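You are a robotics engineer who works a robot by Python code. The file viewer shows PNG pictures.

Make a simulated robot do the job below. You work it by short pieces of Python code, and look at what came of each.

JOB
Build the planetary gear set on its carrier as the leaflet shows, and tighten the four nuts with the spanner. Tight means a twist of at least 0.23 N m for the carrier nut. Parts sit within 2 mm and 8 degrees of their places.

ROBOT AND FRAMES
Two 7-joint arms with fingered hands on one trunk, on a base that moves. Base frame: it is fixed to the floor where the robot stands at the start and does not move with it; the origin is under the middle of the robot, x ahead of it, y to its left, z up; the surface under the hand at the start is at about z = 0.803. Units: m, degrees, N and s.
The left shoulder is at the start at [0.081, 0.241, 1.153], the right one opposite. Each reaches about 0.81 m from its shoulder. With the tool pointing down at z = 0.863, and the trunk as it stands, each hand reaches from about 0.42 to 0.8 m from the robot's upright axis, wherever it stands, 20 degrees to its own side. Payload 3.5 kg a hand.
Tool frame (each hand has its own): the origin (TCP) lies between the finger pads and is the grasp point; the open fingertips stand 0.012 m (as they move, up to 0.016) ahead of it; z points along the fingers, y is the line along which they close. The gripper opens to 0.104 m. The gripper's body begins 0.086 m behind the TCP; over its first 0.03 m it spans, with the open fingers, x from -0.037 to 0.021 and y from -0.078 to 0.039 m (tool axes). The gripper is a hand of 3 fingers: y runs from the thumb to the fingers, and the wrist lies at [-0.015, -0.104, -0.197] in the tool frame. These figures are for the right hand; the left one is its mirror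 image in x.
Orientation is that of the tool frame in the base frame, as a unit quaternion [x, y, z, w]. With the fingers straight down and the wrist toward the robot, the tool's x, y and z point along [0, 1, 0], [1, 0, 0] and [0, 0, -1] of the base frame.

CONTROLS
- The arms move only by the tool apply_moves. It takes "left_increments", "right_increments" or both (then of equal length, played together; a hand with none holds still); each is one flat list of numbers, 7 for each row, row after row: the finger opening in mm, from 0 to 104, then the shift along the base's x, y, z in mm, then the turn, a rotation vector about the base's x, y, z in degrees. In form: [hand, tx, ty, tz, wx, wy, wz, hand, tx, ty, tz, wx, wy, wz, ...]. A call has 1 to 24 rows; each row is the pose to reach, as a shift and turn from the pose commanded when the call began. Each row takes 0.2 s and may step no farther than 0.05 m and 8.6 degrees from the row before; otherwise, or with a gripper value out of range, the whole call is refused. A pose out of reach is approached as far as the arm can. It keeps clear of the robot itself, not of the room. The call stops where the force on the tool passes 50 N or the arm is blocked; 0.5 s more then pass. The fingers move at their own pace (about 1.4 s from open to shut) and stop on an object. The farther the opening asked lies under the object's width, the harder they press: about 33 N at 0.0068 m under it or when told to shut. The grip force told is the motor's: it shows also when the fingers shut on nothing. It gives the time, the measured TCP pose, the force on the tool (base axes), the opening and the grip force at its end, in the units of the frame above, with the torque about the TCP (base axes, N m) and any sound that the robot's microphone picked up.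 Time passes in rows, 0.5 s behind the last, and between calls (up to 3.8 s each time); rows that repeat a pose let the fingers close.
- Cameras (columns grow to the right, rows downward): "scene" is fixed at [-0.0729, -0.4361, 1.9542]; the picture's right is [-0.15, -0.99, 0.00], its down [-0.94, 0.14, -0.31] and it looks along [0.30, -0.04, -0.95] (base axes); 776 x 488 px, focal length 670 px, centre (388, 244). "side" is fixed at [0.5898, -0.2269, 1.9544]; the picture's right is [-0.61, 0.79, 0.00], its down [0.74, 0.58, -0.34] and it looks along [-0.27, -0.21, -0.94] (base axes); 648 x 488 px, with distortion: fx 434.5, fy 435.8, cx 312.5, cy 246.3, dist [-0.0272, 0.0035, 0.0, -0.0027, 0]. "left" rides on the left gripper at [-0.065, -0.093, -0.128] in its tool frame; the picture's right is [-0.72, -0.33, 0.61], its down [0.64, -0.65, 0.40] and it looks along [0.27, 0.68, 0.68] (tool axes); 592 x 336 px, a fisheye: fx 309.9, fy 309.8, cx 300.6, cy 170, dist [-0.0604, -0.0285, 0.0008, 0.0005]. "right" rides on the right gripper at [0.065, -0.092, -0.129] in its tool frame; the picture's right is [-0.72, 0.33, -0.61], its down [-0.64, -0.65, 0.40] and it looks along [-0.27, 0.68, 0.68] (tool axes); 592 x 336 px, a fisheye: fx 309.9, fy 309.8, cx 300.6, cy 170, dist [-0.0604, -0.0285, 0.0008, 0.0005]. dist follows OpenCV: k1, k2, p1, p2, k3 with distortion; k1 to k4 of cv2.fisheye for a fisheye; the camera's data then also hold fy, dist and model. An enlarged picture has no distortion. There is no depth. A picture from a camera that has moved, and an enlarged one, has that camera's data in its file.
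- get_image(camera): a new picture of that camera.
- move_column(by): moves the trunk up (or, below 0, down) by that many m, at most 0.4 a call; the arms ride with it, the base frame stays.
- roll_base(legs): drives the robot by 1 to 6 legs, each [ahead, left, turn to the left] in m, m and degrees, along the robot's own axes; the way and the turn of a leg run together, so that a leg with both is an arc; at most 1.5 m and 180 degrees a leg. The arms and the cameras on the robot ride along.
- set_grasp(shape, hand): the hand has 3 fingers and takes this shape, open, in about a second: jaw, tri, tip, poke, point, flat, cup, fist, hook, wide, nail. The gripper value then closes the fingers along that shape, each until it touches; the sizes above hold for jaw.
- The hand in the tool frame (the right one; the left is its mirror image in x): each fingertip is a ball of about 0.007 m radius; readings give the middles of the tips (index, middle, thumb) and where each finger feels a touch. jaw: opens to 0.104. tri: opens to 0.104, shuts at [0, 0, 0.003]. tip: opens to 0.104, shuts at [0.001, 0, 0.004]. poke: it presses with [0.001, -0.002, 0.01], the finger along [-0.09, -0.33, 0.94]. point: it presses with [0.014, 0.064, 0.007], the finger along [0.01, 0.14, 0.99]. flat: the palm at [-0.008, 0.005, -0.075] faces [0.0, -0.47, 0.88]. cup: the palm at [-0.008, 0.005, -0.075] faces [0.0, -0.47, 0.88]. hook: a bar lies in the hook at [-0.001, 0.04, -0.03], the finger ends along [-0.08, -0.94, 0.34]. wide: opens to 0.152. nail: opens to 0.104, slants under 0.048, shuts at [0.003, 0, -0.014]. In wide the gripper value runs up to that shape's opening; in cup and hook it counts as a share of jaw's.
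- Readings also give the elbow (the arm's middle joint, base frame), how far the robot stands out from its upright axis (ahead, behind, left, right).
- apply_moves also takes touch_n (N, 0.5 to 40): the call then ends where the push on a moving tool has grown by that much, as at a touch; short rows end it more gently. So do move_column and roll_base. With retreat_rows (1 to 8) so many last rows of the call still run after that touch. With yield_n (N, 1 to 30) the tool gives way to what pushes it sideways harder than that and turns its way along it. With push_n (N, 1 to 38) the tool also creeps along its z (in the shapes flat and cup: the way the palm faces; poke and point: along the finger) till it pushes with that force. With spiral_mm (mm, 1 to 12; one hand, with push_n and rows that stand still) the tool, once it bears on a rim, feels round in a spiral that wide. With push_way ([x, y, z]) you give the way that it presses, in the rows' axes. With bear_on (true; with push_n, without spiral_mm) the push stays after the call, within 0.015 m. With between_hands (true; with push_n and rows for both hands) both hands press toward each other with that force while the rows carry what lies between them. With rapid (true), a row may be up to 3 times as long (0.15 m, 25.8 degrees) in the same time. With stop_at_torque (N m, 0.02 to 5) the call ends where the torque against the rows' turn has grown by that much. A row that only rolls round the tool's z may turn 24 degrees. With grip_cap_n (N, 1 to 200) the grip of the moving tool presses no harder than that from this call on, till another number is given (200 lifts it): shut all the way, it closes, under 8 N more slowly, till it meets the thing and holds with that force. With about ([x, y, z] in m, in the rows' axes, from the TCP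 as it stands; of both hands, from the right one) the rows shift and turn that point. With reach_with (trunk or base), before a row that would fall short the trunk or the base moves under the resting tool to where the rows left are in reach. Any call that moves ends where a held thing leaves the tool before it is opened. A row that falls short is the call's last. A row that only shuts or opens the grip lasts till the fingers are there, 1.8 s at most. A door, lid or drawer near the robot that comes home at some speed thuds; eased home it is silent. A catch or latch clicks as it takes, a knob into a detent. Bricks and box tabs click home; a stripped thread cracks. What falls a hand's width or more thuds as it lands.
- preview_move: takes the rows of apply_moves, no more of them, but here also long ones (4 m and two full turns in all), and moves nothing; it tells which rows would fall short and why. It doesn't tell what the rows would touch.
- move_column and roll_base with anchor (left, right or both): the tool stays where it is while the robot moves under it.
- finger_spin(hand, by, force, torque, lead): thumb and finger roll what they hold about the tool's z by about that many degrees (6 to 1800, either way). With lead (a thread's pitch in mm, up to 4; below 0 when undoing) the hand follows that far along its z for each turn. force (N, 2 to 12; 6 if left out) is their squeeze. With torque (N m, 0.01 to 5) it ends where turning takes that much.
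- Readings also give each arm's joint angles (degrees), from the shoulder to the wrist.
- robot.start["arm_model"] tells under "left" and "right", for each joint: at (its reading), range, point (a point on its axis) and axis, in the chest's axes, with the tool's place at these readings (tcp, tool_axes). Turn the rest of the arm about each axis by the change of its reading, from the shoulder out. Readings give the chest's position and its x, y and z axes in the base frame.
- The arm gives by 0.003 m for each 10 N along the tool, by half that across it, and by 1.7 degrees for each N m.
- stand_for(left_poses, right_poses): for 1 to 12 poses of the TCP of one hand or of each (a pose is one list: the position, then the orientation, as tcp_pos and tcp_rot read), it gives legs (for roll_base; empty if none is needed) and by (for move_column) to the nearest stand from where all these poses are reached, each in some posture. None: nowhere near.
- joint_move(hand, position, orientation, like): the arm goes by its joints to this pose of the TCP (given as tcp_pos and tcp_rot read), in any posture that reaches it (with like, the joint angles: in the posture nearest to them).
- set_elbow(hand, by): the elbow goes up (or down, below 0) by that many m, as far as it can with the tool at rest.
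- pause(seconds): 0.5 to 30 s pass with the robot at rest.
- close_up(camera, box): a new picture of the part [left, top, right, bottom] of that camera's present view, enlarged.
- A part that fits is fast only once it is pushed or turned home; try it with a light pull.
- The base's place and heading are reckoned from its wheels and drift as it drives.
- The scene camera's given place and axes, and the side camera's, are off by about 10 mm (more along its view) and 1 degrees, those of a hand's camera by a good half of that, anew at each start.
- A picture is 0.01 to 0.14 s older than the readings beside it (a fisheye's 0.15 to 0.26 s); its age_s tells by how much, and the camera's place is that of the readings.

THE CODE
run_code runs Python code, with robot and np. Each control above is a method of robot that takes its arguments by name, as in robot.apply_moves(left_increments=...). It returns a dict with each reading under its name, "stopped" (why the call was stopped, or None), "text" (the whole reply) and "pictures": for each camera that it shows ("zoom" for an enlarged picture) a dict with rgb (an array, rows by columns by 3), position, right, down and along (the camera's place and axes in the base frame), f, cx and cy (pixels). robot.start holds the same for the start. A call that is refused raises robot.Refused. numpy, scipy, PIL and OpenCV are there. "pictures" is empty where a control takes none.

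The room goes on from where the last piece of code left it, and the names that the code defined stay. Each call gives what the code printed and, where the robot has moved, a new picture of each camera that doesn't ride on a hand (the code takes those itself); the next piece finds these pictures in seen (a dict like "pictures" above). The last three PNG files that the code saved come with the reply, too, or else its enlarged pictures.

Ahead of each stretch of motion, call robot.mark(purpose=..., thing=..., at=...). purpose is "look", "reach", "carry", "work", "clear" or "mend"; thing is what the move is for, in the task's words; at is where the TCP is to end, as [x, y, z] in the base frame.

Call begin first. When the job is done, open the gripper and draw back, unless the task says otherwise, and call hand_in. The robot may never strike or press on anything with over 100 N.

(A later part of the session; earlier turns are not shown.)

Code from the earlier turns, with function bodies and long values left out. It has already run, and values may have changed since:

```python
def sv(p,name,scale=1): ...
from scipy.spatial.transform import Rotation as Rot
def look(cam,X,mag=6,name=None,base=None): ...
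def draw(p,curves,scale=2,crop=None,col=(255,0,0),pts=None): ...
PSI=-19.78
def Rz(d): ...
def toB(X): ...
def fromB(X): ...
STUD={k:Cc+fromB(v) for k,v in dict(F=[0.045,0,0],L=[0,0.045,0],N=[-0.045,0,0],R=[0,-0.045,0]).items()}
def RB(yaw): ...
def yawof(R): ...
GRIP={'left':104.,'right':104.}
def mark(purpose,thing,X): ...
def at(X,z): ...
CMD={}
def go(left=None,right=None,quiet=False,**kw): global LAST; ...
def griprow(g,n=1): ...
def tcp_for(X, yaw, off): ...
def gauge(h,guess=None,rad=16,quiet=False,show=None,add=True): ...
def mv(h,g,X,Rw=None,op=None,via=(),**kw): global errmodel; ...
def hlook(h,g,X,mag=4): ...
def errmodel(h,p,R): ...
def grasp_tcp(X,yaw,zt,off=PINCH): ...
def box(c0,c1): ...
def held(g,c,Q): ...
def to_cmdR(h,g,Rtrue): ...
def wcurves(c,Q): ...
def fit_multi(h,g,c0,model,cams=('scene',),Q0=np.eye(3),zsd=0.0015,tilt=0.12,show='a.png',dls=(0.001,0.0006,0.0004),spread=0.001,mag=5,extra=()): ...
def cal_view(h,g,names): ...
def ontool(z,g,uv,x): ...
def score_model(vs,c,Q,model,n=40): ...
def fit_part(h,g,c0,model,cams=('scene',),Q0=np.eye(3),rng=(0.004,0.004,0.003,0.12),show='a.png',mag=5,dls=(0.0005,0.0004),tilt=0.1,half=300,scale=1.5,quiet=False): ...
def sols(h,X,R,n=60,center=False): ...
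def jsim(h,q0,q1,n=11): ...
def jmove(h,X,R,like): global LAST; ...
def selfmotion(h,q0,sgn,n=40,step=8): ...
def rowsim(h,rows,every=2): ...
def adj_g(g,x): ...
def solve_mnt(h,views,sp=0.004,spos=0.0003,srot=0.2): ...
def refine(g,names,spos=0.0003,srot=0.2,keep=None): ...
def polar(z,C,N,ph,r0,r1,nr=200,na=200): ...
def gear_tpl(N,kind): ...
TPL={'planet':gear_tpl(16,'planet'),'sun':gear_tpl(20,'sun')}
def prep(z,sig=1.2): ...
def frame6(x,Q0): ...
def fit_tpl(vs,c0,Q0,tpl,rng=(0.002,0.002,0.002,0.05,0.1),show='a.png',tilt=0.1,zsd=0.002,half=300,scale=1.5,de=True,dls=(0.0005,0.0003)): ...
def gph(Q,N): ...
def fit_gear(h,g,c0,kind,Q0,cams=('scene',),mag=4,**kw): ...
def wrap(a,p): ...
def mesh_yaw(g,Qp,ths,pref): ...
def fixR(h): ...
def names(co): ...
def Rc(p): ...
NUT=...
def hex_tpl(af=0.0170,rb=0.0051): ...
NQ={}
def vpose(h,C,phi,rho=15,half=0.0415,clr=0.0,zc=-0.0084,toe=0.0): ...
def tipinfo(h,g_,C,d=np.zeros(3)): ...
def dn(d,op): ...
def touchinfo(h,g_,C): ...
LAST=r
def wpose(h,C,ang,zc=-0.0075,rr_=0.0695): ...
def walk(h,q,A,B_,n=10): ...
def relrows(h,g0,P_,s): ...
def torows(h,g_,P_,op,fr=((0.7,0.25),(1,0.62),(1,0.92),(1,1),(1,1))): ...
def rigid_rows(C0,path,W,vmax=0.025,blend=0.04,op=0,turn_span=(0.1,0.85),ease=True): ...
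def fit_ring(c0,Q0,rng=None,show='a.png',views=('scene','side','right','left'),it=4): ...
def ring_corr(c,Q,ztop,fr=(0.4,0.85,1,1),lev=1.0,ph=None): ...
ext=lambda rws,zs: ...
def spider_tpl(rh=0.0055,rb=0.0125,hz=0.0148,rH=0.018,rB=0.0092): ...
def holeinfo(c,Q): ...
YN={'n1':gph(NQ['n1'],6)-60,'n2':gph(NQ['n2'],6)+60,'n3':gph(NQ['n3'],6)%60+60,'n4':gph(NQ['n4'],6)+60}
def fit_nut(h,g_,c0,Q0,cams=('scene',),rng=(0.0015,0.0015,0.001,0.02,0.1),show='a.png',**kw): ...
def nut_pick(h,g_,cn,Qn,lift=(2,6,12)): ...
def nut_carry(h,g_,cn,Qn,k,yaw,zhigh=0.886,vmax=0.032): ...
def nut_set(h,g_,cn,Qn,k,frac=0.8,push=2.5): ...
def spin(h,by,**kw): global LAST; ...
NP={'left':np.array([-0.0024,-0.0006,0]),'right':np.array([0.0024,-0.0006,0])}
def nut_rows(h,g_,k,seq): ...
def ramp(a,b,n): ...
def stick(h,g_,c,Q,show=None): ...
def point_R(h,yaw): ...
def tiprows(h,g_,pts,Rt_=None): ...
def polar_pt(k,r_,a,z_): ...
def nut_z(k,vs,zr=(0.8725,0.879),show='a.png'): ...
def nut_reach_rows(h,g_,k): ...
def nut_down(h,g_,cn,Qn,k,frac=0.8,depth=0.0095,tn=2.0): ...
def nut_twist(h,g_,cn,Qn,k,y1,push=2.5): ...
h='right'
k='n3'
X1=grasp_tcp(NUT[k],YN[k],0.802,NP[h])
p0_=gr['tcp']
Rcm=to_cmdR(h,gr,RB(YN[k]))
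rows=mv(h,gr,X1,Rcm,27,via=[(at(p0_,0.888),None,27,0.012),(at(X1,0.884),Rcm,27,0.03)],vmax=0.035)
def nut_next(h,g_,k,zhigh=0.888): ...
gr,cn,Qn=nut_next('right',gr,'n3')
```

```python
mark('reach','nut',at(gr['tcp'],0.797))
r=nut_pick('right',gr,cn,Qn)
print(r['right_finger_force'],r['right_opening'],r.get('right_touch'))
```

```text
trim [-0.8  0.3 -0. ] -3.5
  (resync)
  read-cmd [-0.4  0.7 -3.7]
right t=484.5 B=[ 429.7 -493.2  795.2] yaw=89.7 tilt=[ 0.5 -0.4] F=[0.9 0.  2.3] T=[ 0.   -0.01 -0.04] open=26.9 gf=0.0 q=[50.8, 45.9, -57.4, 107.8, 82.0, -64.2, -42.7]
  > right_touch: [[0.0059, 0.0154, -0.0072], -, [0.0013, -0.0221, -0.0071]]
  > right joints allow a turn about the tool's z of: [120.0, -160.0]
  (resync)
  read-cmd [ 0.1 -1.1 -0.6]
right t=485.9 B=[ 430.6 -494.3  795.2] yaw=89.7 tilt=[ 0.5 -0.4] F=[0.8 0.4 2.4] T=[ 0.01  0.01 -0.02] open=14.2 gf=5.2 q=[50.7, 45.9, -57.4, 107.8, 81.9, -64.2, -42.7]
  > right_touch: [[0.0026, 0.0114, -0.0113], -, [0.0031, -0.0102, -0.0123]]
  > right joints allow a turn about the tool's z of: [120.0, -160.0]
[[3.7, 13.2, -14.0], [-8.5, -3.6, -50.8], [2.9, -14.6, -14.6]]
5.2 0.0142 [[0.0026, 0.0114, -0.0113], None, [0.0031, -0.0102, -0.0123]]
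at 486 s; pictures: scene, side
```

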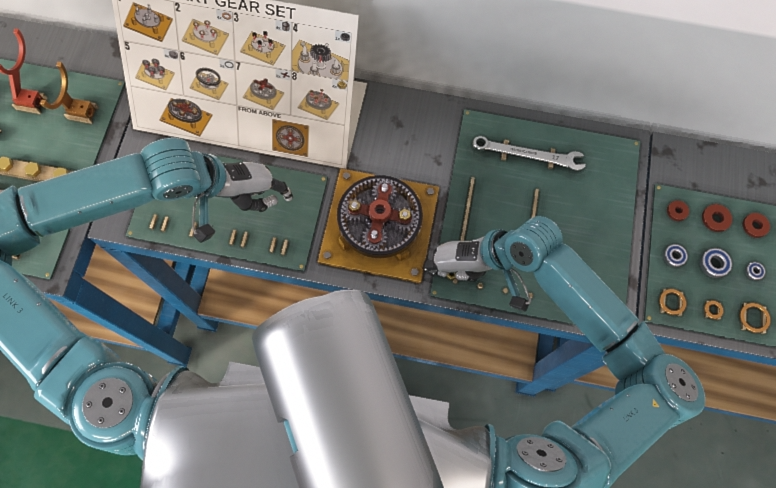

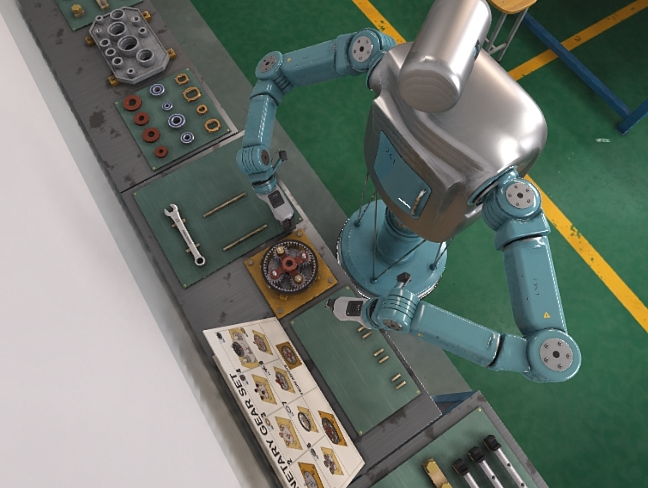

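```python
def nut_lift(h,g_,cn,Qn):
    mark('carry','nut',g_['tcp']+[0,0,0.015])
    go(**{h:[[0,0,0,z_,0,0,0] for z_ in (3,9,16,20)]})
    g2=gauge(h)
    c,Q=fit_nut(h,g2,g2['tcp']+g2['Rt']@np.array([0.003 if h=='right' else -0.003,0.0,-0.0157]),Qn,rng=(0.002,0.002,0.002,0.15,0.15),tilt=0.3,zsd=0.005)
    return g2,c,Q
gr,cn,Qn=nut_lift('right',gr,cn,Qn)
```

```text
read-cmd [ 0.4  0.8 -2.1]
right t=487.2 B=[ 431.3 -493.1  813.3] yaw=89.7 tilt=[ 0.4 -0.4] F=[-0.2  0.2  0.8] T=[ 0.02 -0.02  0.  ] open=13.2 gf=5.3 q=[52.3, 46.5, -56.6, 109.8, 82.7, -66.0, -40.6]
  > right_touch: [[0.0007, 0.008, -0.009], -, [0.0, -0.0083, -0.009]]
  > right joints allow a turn about the tool's z of: [130.0, -160.0]
 gauge {'scene': 4, 'side': 4} rms px 0.09 TRUE [ 430.9  -493.52  813.47] yaw 89.79 | -read [ 1.5 -6.5 -3.5] -fk [ 1.8 -5.9 -4. ] -cmd [ 1.9 -5.7 -5.6]
 nut B [ 425.57 -493.12  828.19] axis [-0.029  0.147] phase 27.51 off [  5.22   0.49 -14.75] ax [0.023 0.154] ([31, 53], 0.087)
at 487 s; pictures: scene, side, a.png
```

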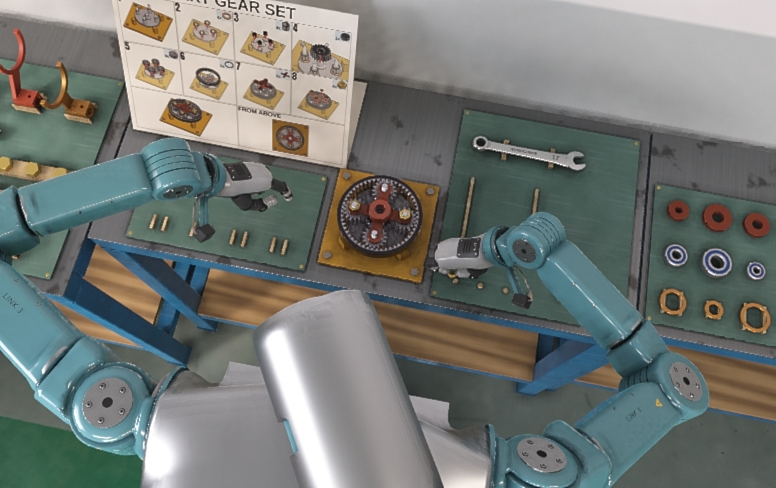

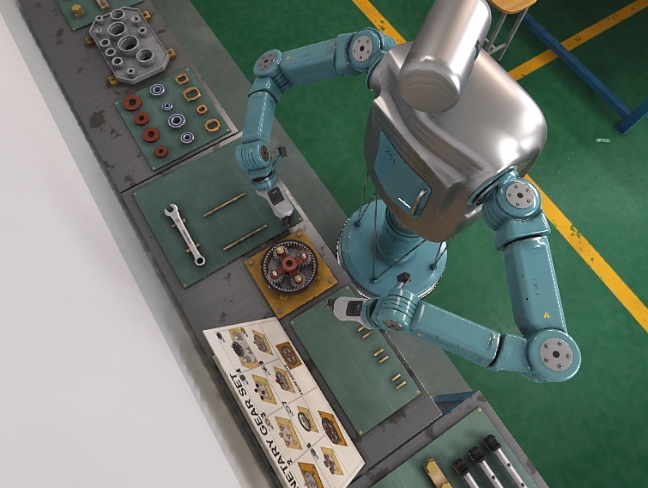

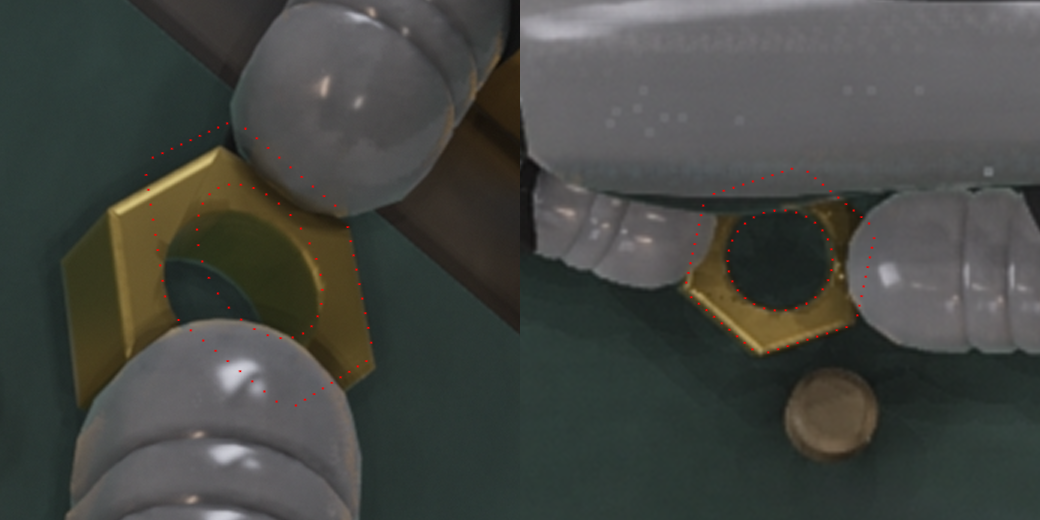

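```python
c0=gr['tcp']+gr['Rt']@np.array([0.005,0.0,-0.0135])
vs=[hlook('right',gr,c0,6),look('scene',c0)]
for seed_t in (0.0,0.25,-0.25):
    Q0=Rot.from_rotvec(fromB([0,seed_t,0])).as_matrix()@Rz(PSI+29.9)
    c,Q,q=fit_tpl(vs,c0,Q0,TPL['nut'],rng=(0.003,0.002,0.003,0.2,0.12),tilt=0.5,zsd=0.005,half=260,show=f'a{int(seed_t*4+1)}.png')
    print(np.round(toB(c)*1e3,2),np.round(toB(Q[:,2]),3),np.round(held(gr,c,Q)[0]*1e3,2),q,gph(Q,6))
```

```text
[ 426.78 -493.15  825.29] [-0.251  0.022  0.968] [  4.03   0.44 -11.84] ([48, 50], 0.096) 29.434234167542783
[ 426.91 -493.12  823.21] [0.07  0.034 0.997] [ 3.92  0.45 -9.76] ([37, 47], 0.075) -29.82628353286883
[ 426.8  -493.09  825.  ] [-0.284  0.002  0.959] [  4.01   0.5  -11.55] ([58, 50], 0.103) 29.360516487522027
at 487 s; pictures: a1.png, a2.png, a0.png
```

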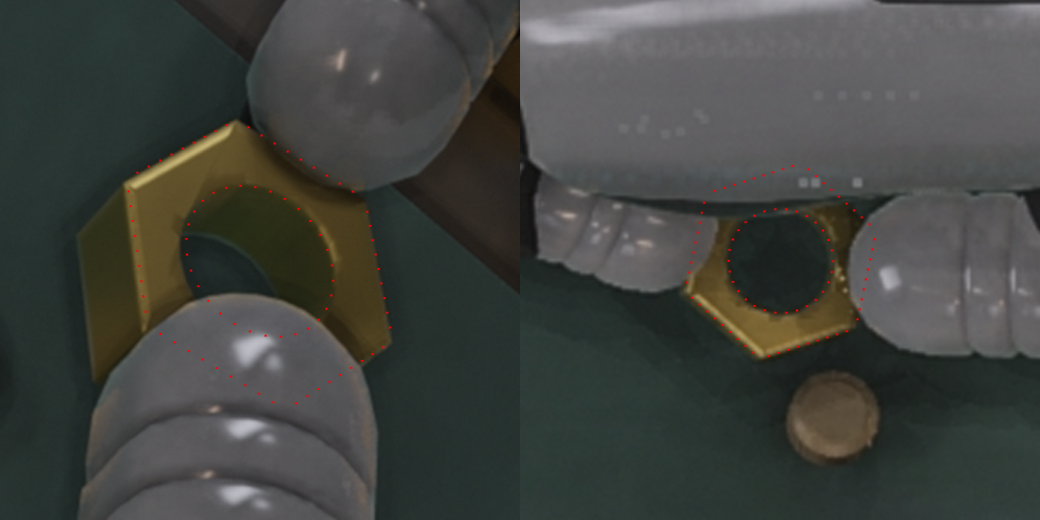

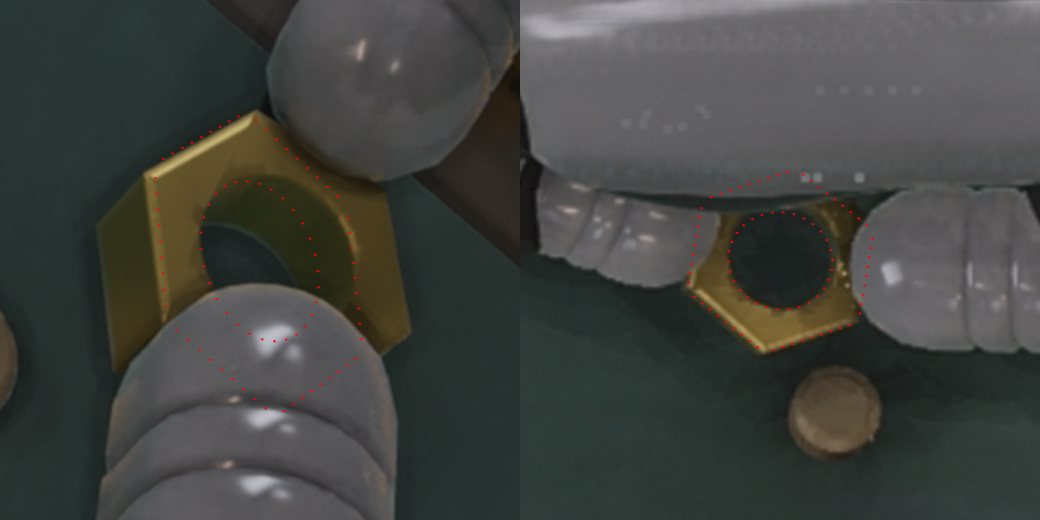

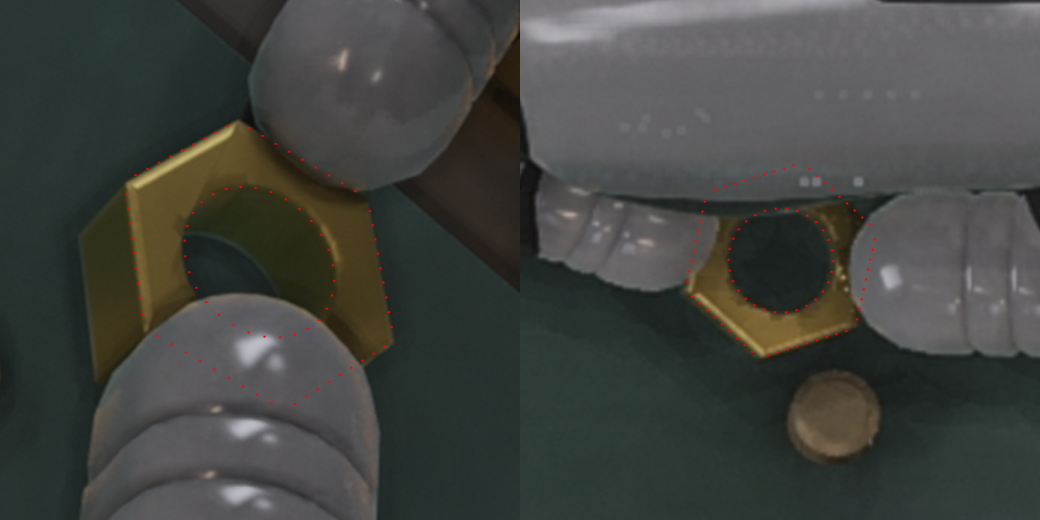

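```python
d=fromB(np.array([4.0,2.2,0])); z0=gr['tcp'][2]*1e3
mark('mend','nut',at(gr['tcp']+d/1e3,0.797))
go(right=[[0,d[0]*0.8,d[1]*0.8,808-z0,0,0,0],[0,d[0],d[1],802.5-z0,0,0,0],[0,d[0],d[1],801-z0,0,0,0],[25,d[0],d[1],800.5-z0,0,0,0],[25,d[0],d[1],800.5-z0,0,0,0]])
gr=gauge('right')
cn,Qn=fit_nut('right',gr,at(gr['tcp']+gr['Rt']@np.array([0.003,0.0004,0]),0.8112),Rz(PSI+29.5),rng=(0.003,0.003,0.001,0.02,0.2),tilt=0.005,zsd=0.0005)
```

```text
read-cmd [-0.6  0.  -1.9]
right t=489.0 B=[ 434.2 -491.7  800.5] yaw=89.9 tilt=[ 0.4 -0.4] F=[ 0.  -1.3  0. ] T=[ 0.02 -0.02  0.01] open=25.2 gf=0.1 q=[51.6, 45.2, -57.2, 107.4, 82.1, -65.2, -42.1]
  > right joints allow a turn about the tool's z of: [120.0, -160.0]
 gauge {'scene': 4, 'side': 4} rms px 0.17 TRUE [ 434.97 -490.57  801.03] yaw 89.85 | -read [ 2.5 -5.  -3.2] -fk [ 2.2 -5.5 -3.4] -cmd [ 1.9 -4.9 -5.1]
 nut B [ 431.44 -490.74  811.58] axis [-0.016 -0.012] phase -28.58 off [  3.48  -0.1  -10.57] ax [ 0.01  -0.005] ([73, 70], 0.076)
at 489 s; pictures: scene, side, a.png
```

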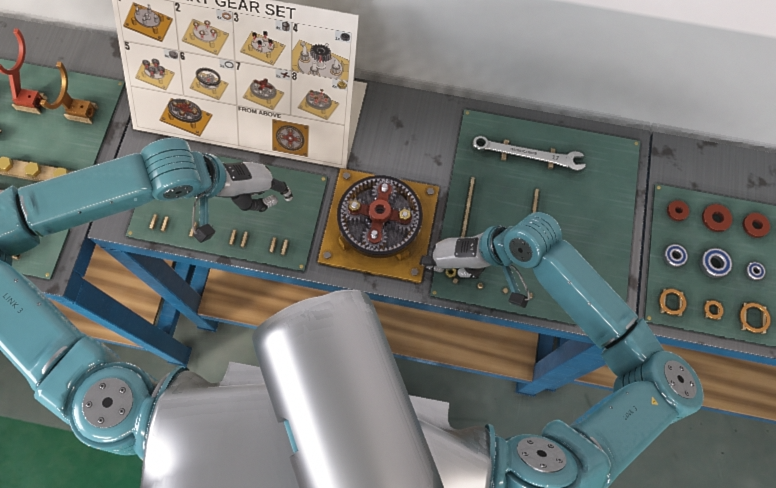

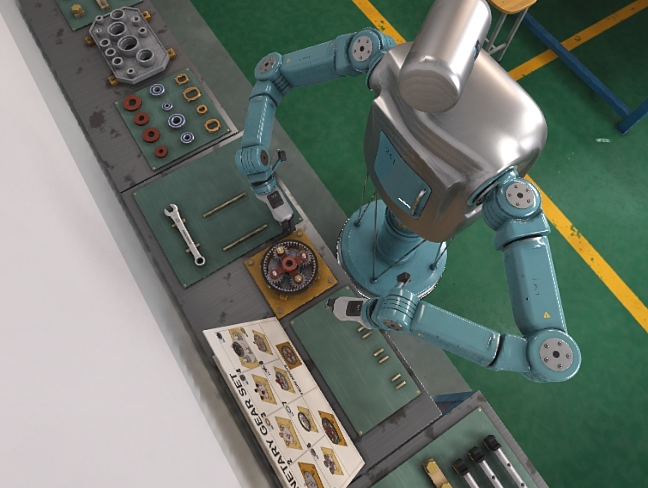

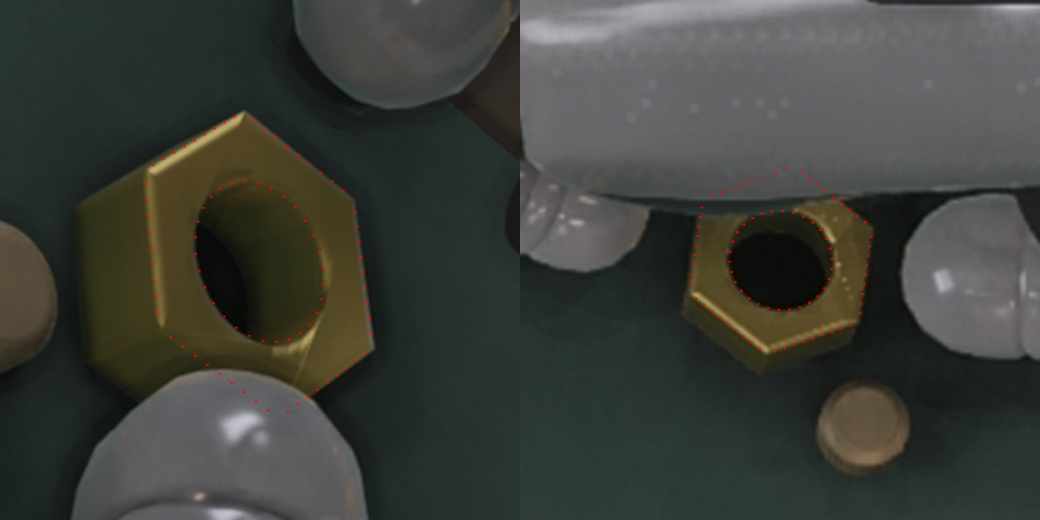

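```python
def nut_pick(h,g_,cn,Qn,nshut=7,bias=(0,0,0)):
    op=GRIP[h]
    o_=held(g_,cn,Qn)[0]; t=np.array(LAST[h+'_fingertips']); m=(t[0]+t[2])/2; m=(m+NP[h])/2
    d=g_['Rt']@np.array([o_[0]-m[0],o_[1]-m[1],0])*1e3+fromB(np.array(bias,float)); dz=(0.7978-g_['tcp'][2])*1e3
    print('trim',np.round(toB(d),1),round(dz,1))
    go(**{h:[[op,d[0]*0.8,d[1]*0.8,dz*0.5,0,0,0],[op,d[0],d[1],dz,0,0,0],[op,d[0],d[1],dz,0,0,0]]},push_n=3)
    r=go(**{h:griprow(0,nshut)},push_n=3,grip_cap_n=5); fixR(h)
    print(np.round(np.array(r[h+'_fingertips'])*1e3,1).tolist())
    return r
mark('reach','nut',at(gr['tcp'],0.797))
r=nut_pick('right',gr,cn,Qn)
if r['right_finger_force']>4: gr,cn,Qn=nut_lift('right',gr,cn,Qn)
```

```text
trim [-1.2  0.5 -0. ] -3.2
  (resync)
  read-cmd [ 1.4  0.3 -4.1]
right t=489.9 B=[ 435.1 -490.8  795.2] yaw=89.9 tilt=[ 0.5 -0.4] F=[-0.7 -0.2  3.5] T=[0.01 0.06 0.05] open=26.2 gf=0.0 q=[51.0, 45.1, -57.4, 107.0, 81.7, -64.5, -42.7]
  > right_touch: [[0.0063, 0.0149, -0.0073], -, [0.0006, -0.0212, -0.0078]]
  > right joints allow a turn about the tool's z of: [120.0, -160.0]
  (resync)
  read-cmd [ 0.5  0.  -0.2]
right t=491.7 B=[ 435.1 -490.8  795.2] yaw=89.9 tilt=[ 0.5 -0.4] F=[-0.2 -0.6  3. ] T=[0.07 0.06 0.01] open=13.7 gf=4.8 q=[51.0, 45.0, -57.3, 107.0, 81.7, -64.6, -42.7]
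  > right_touch: [[0.002, 0.0105, -0.0107], -, [0.0016, -0.0082, -0.0138]]
  > right joints allow a turn about the tool's z of: [120.0, -160.0]
[[2.2, 13.0, -14.0], [-8.1, -2.5, -56.0], [3.5, -15.3, -14.9]]
  read-cmd [-1.7  0.4 -1.2]
right t=492.9 B=[ 433.1 -490.1  814.4] yaw=90.0 tilt=[ 0.3 -0.4] F=[ 0.2  0.3 -0.8] T=[-0.01  0.03 -0.03] open=13.5 gf=5.4 q=[52.5, 45.7, -56.5, 109.2, 82.5, -66.4, -40.5]
  > right_touch: [[0.0016, 0.0084, -0.0133], -, [0.0017, -0.0086, -0.0141]]
  > right joints allow a turn about the tool's z of: [130.0, -160.0]
 gauge {'scene': 4, 'side': 4} rms px 0.09 TRUE [ 433.55 -490.6   814.06] yaw 89.91 | -read [ 2.4 -6.4 -3.9] -fk [ 2.3 -5.9 -3.6] -cmd [ 0.7 -6.1 -5.1]
 nut B [ 430.3  -489.64  829.85] axis [-0.049  0.047] phase 29.37 off [  3.14   1.06 -15.8 ] ax [0.042 0.054] ([60, 45], 0.055)
at 493 s; pictures: scene, side, a.png
```

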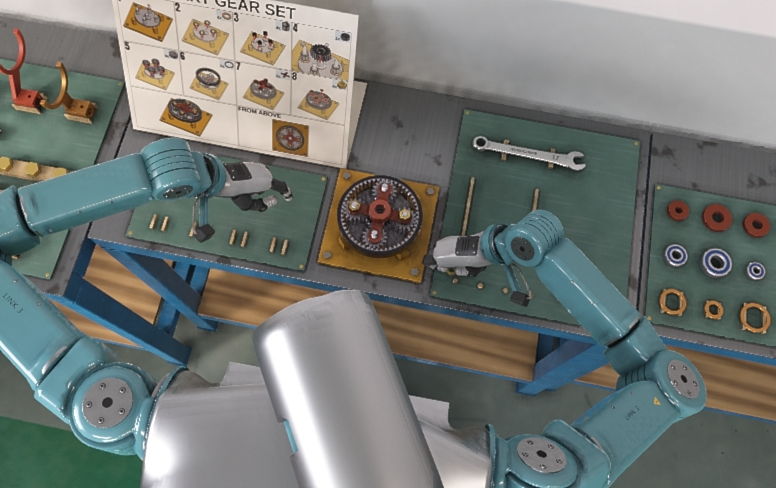

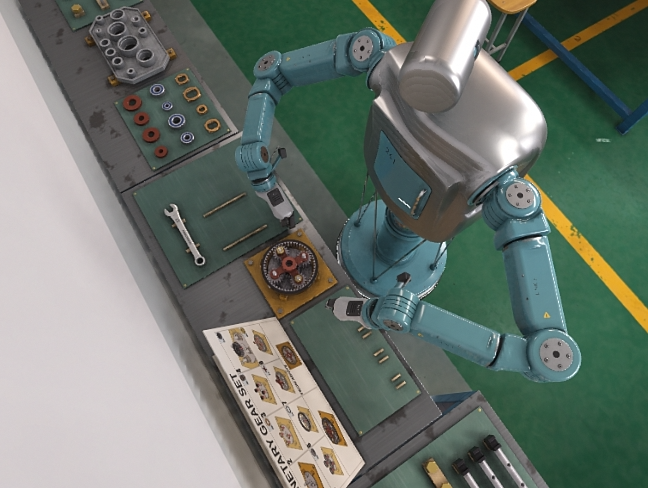

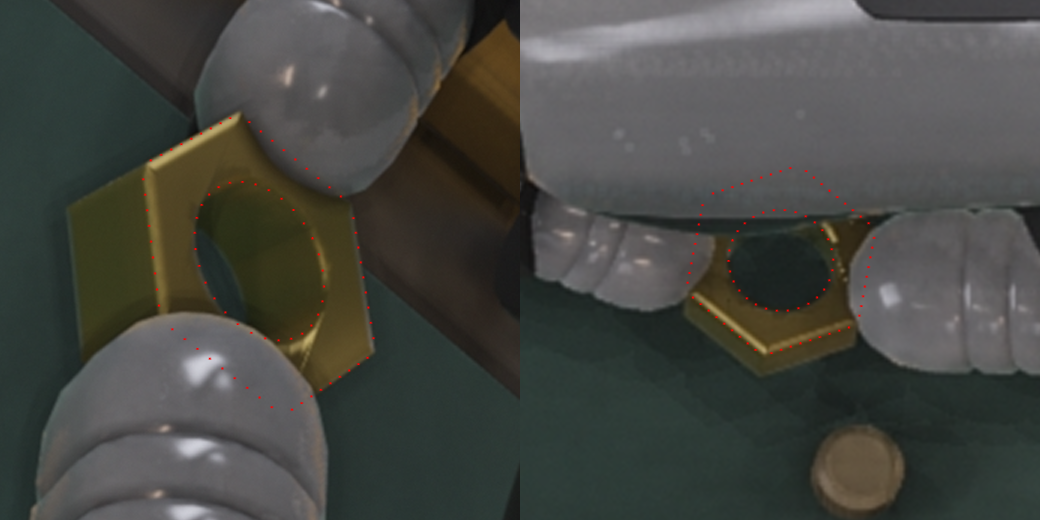

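```python
gr,cn,Qn=nut_carry('right',gr,cn,Qn,'N',110)
```

```text
[ 54  45 -56 110  83 -68 -39] [ 0.26 -0.8   1.  ] 0.0
   [ 70  18 -62  90  88 -80 -46] [ 0.35 -0.67  1.02] 0.0
   [ 70  17 -62  89  87 -80 -47] [ 0.35 -0.66  1.02] 0.0
  (resync)
  read-cmd [-2.6  0.  -3.7]
right t=495.0 B=[ 454.2 -346.9  873.2] yaw=109.9 tilt=[-0.3 -0.2] F=[0.5 0.3 0. ] T=[0.01 0.01 0.  ] open=13.5 gf=4.5 q=[69.0, 17.1, -61.9, 89.5, 86.1, -80.2, -46.7]
  > right_touch: [[0.0023, 0.0083, -0.0112], -, [0.0019, -0.0095, -0.014]]
  > right joints allow a turn about the tool's z of: [120.0, -130.0]
 gauge {'scene': 4, 'side': 4} rms px 0.13 TRUE [ 455.19 -347.66  874.08] yaw 109.83 | -read [ 3.5 -6.8 -2.7] -fk [ 2.7 -5.8 -4.1] -cmd [ 3.1 -6.3 -3.4]
 nut B [ 451.73 -347.65  889.91] axis [-0.06  0.05] phase -9.75 off [  3.22   1.09 -15.84] ax [0.037 0.062] ([57, 57], 0.072)
bottom err [-0.46 -0.75  2.19]
at 495 s; pictures: scene, side, a.png
```

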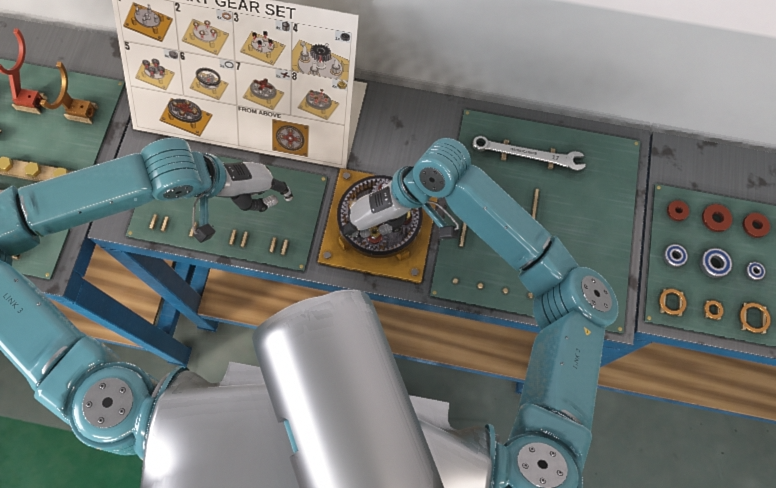

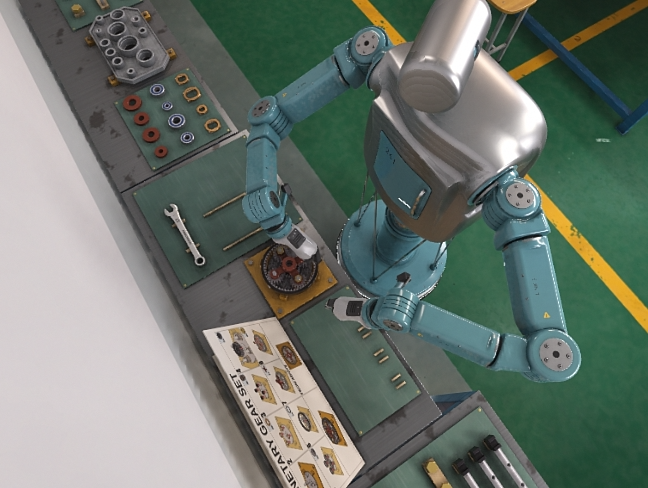

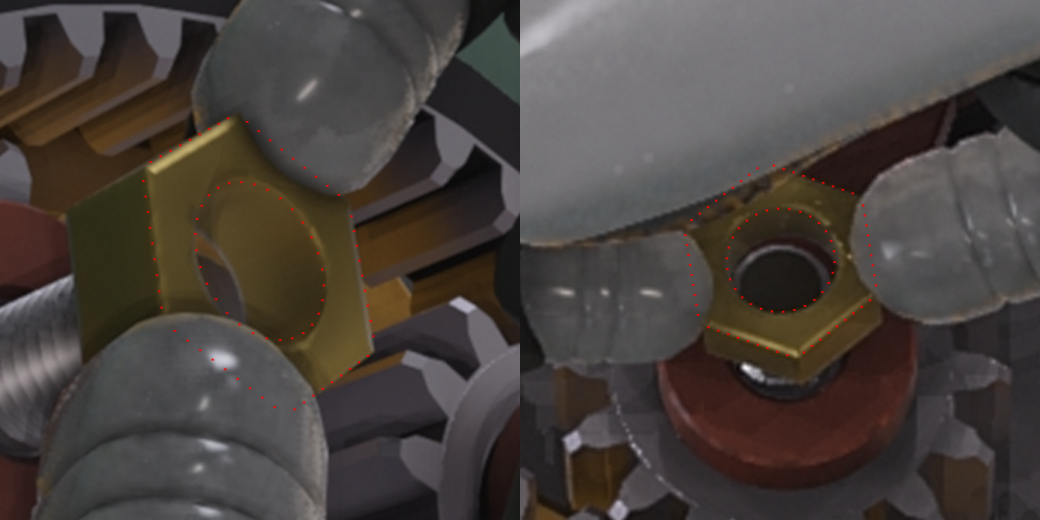

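```python
fixR('right')
gr,cn,Qn=nut_down('right',gr,cn,Qn,'N')
```

```text
trim [ 0.21  1.09 -1.46] [3.1 0.9 0. ]
  read-cmd [1.3 1.  0.7]
right t=497.0 B=[ 456.1 -345.3  862.9] yaw=110.0 tilt=[2.2 2. ] F=[-0.1 -0.4  0.5] T=[ 0.   -0.01 -0.02] open=13.6 gf=5.0 q=[67.0, 16.9, -60.8, 86.6, 88.1, -79.2, -50.4]
  > right_touch: [[0.0024, 0.0076, -0.0123], -, [0.0026, -0.009, -0.0142]]
  > right joints allow a turn about the tool's z of: [120.0, -130.0]
 gauge {'scene': 4, 'side': 4} rms px 0.09 TRUE [ 456.27 -345.92  863.64] yaw 109.92 | -read [ 2.7 -6.7 -2.8] -fk [ 2.6 -5.6 -3.7] -cmd [ 4.  -5.7 -2.1]
 nut B [ 453.29 -346.72  879.69] axis [-0.012  0.03 ] phase -10.16 off [  3.36   1.04 -15.96] ax [0.02  0.081] ([59, 58], 0.097)
bottom err [ 0.7   0.35 -8.05]
at 497 s; pictures: scene, side, a.png
```

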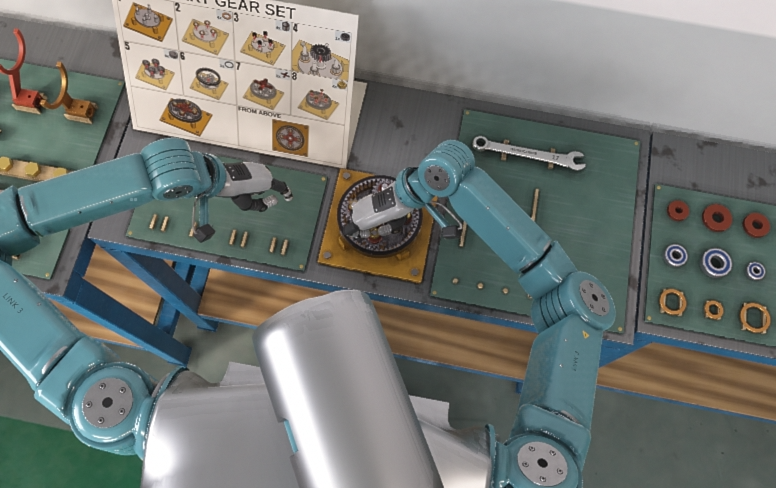

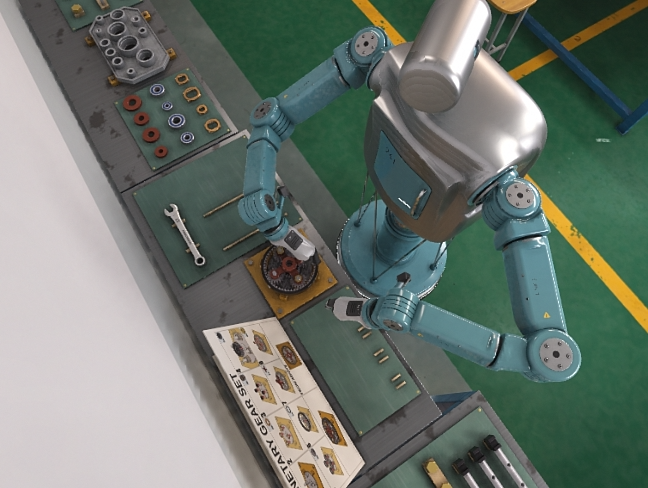

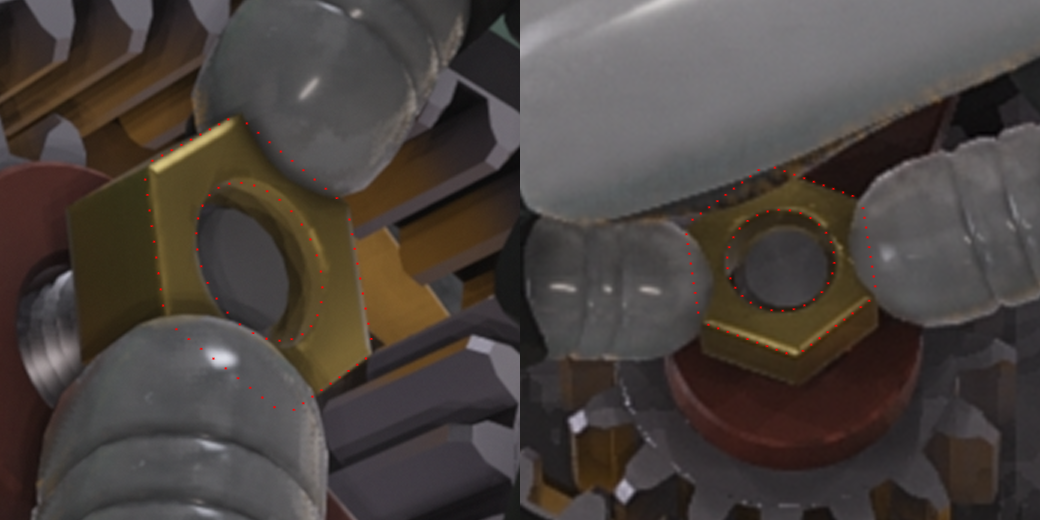

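```python
def nut_twist(h,g_,cn,Qn,k,y1,push=2.5):
    y0=yawof(g_['Rt']); z0=g_['tcp'][2]; n=int(np.ceil(abs(y1-y0)/8.0)); off,ax=held(g_,cn,Qn); off=off-0.004*ax; dz=max(cn[2]-0.8772,0)
    p0,R0__=CMD[h]; e0=errmodel(h,p0,R0__); rows=[]
    tilt0=g_['Rt']@RB(y0).T
    for t in np.linspace(0,1,n+1)[1:]:
        Rt_=Rz((y1-y0)*t)@g_['Rt']; X_=at(tcp_for(STUD[k],Rt_,off),z0-dz*min(1,t*3)); d=X_-g_['tcp']; Q=Rt_@g_['Rt'].T
        de=errmodel(h,p0+d,Q@R0__)-e0; rows.append([0,*((d-de)*1e3),*np.degrees(Rot.from_matrix(Q).as_rotvec())])
    rows=np.array(rows); print(np.round(rows[[0,-1]],1)); rowsim(h,rows,4)
    mark('work','nut',g_['tcp']+rows[-1,1:4]/1e3)
    r=go(**{h:rows},push_n=push,push_way=[0,0,-1]); fixR(h)
    g2=gauge(h)
    c,Q=fit_nut(h,g2,at(STUD[k],0.8772),Rz(PSI+gph(Qn,6)+y1-y0),rng=(0.001,0.001,0.002,0.05,0.52),tilt=0.1,zsd=0.003)
    return g2,c,Q
gr,cn,Qn=nut_twist('right',gr,cn,Qn,'N',50)
```

```text
[[  0.   -0.7  -0.5  -1.   -0.    0.   -7.5]
 [  0.   -1.2  -2.5  -2.5   0.    0.  -59.9]]
   [ 65  19 -61  92  84 -75 -41] [ 0.34 -0.67  1.  ] 0.0
   [ 60  25 -62 108  60 -68  -2] [ 0.32 -0.7   0.98] 0.0
   [ 56  23 -62 116  39 -75  26] [ 0.31 -0.69  0.97] 0.0
  (resync)
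  read-cmd [1.5 0.4 1.5]
right t=499.2 B=[ 455.1 -349.4  861.3] yaw=50.0 tilt=[ 2.7 -1. ] F=[3.2 0.5 1.8] T=[-0.02  0.    0.03] open=13.5 gf=5.3 q=[55.5, 22.5, -60.3, 115.3, 39.2, -76.1, 24.6]
  > right_touch: [[0.001, 0.0076, -0.0114], -, [0.0034, -0.0095, -0.0141]]
  > right joints allow a turn about the tool's z of: [60.0, -190.0]
 gauge {'scene': 4, 'side': 4} rms px 0.14 TRUE [ 454.98 -349.11  860.56] yaw 50.01 | -read [ 1.4 -6.5 -4.2] -fk [ 1.3 -6.5 -4.4] -cmd [ 1.4 -6.5 -4.3]
 nut B [ 451.99 -347.4   878.36] axis [0.03 0.07] phase -8.76 off [  3.72   0.22 -17.74] ax [0.04  0.119] ([57, 47], 0.064)
at 499 s; pictures: scene, side, a.png
```

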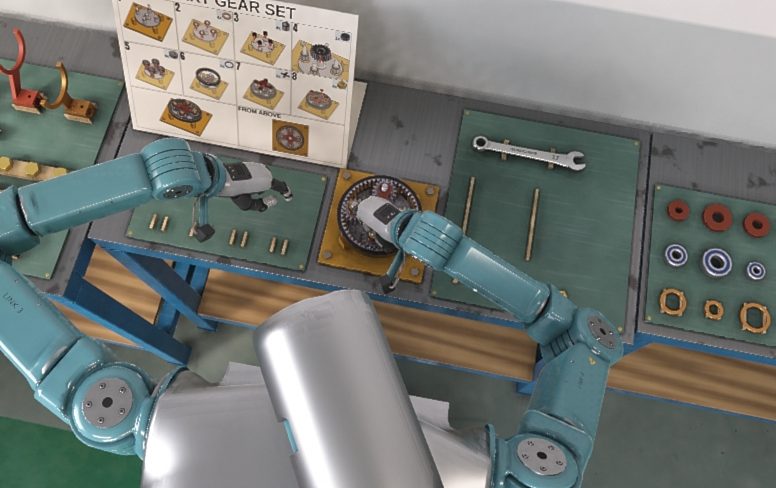

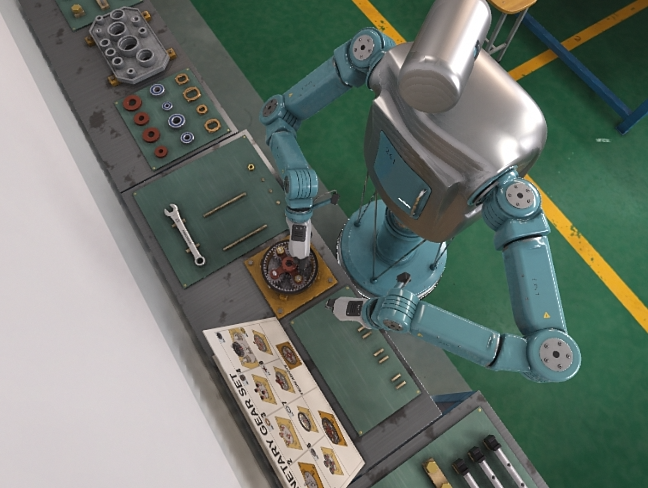

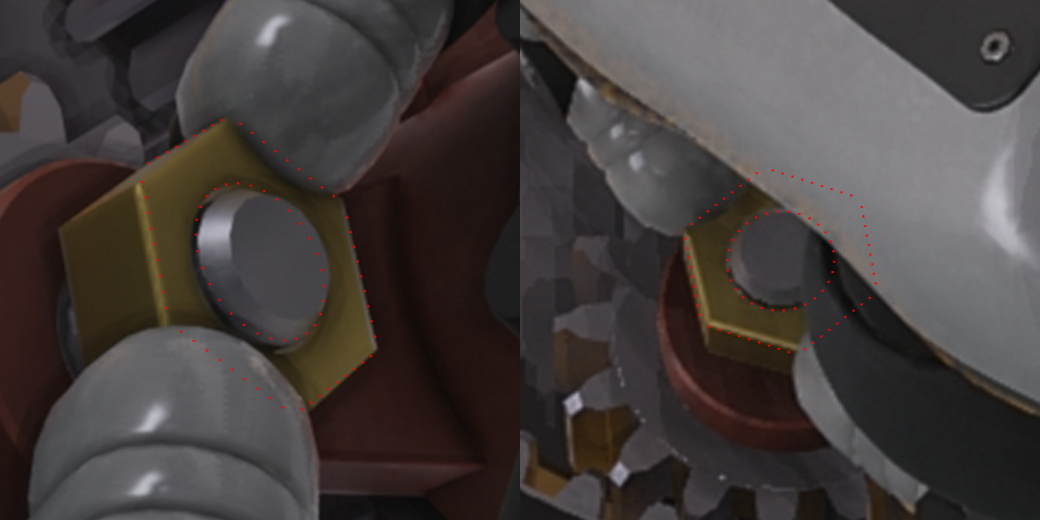

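```python
z=look('side',NUT['n4']); z2=look('scene',NUT['n4'])
P_=TPL['nut'][0]@NQ['n4'].T+NUT['n4']
sv(np.hstack([draw(z,[P_],4,(NUT['n4'],300)),draw(z2,[P_],3,(NUT['n4'],300))]),'a.png')
h='right'; k='n4'
X1=grasp_tcp(NUT[k],YN[k],0.802,NP[h]); p0_=gr['tcp']; Rcm=to_cmdR(h,gr,RB(YN[k]))
rows=mv(h,gr,X1,Rcm,27,via=[(at(p0_,0.888),None,27,0.012),(at(X1,0.884),Rcm,27,0.03)],vmax=0.035)
print(len(rows)); print(np.round(np.c_[rows[:,0],[toB(gr['tcp']*1e3+r_[1:4]) for r_ in rows],rows[:,6]],1)); rowsim(h,rows,3)
```

```text
16
[[  14.5  455.  -349.1  875.3    0. ]
 [  27.   453.3 -370.3  887.8    1. ]
 [  27.   450.9 -402.9  887.4    2.6]
 [  27.   448.4 -435.5  887.     4.1]
 [  27.   446.  -468.   886.7    5.7]
 [  27.   443.5 -500.6  886.3    7.3]
 [  27.   441.  -533.2  885.9    8.8]
 [  27.   438.6 -565.8  885.6   10.4]
 [  27.   436.1 -598.4  885.2   12. ]
 [  27.   433.7 -631.   884.9   13.5]
 [  27.   431.2 -663.5  884.4   15.1]
 [  27.   429.3 -689.2  867.9   16.3]
 [  27.   429.2 -691.3  835.5   16.4]
 [  27.   429.2 -691.3  814.2   16.4]
 [  27.   429.3 -691.3  804.4   16.4]
 [  27.   429.3 -691.3  802.1   16.4]]
   [ 57  22 -59 116  41 -78  25] [ 0.31 -0.69  0.97] 0.0
   [ 55  38 -53 124  54 -74  15] [ 0.28 -0.77  0.99] 0.0
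   [ 50  57 -45 125  71 -65  -2] [ 0.22 -0.84  1.03] 0.0
   [ 43  74 -40 120  92 -58 -28] [ 0.17 -0.89  1.08] 0.0
   [ 35  78 -40 110 103 -53 -50] [ 0.15 -0.89  1.09] 0.0
   [ 33  76 -42 107 101 -50 -52] [ 0.15 -0.89  1.08] 0.0
at 499 s; pictures: a.png
```

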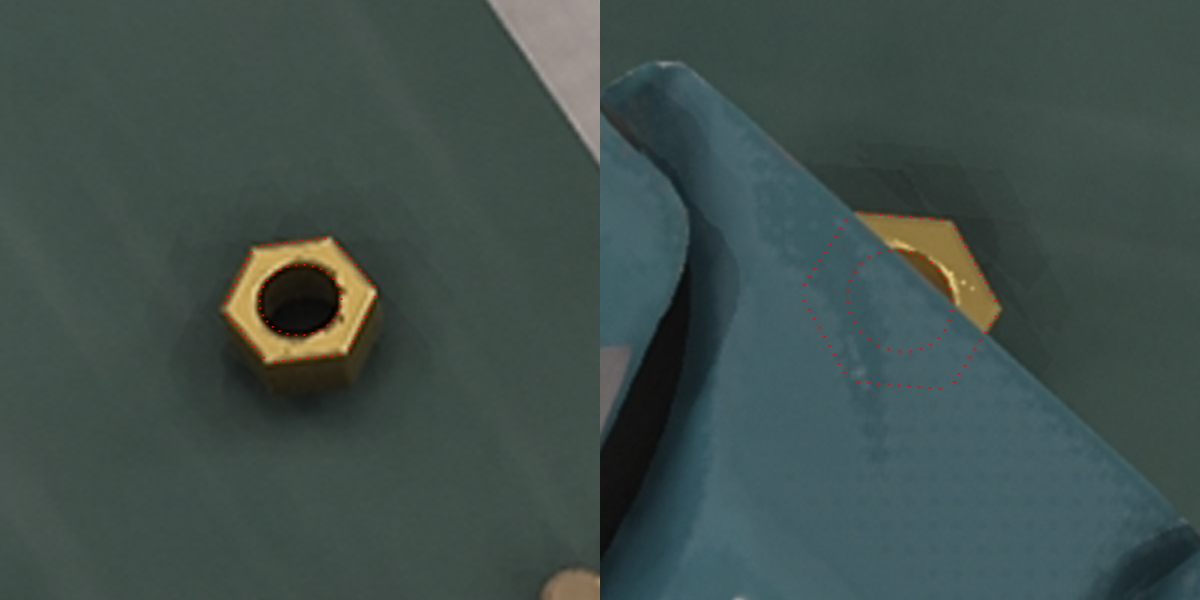

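```python
gr,cn,Qn=nut_next('right',gr,'n4')
_=nut_z('N',[look('scene',STUD['N']),look('side',STUD['N'])],show='b.png')
```

```text
read-cmd [-1.5 -1.2 -2. ]
right t=504.0 B=[ 427.7 -691.6  800.8] yaw=66.5 tilt=[ 0.3 -0. ] F=[-0.2 -0.2 -0.3] T=[-0.01 -0.01  0.01] open=26.9 gf=0.1 q=[30.6, 75.2, -40.0, 106.5, 101.0, -50.3, -53.1]
  > right joints allow a turn about the tool's z of: [130.0, -160.0]
 gauge {'scene': 4, 'side': 4} rms px 0.1 TRUE [ 428.32 -691.5   801.4 ] yaw 66.47 | -read [ 1.9 -5.4 -3.1] -fk [ 0.9 -5.9 -4.1] -cmd [ 0.4 -6.7 -5.1]
 nut B [ 426.81 -689.92  810.85] axis [-0.036  0.003] phase 6.45 off [ 2.02  0.88 -9.45] ax [ 0.035 -0.008] ([79, 77, 17], 0.095)
 nut N: top 878.1 gap 4.7 phase -3 score 12.0 [[1.0, 1.0], [1.0, 1.0]]
at 504 s; pictures: scene, side, a.png, b.png
```

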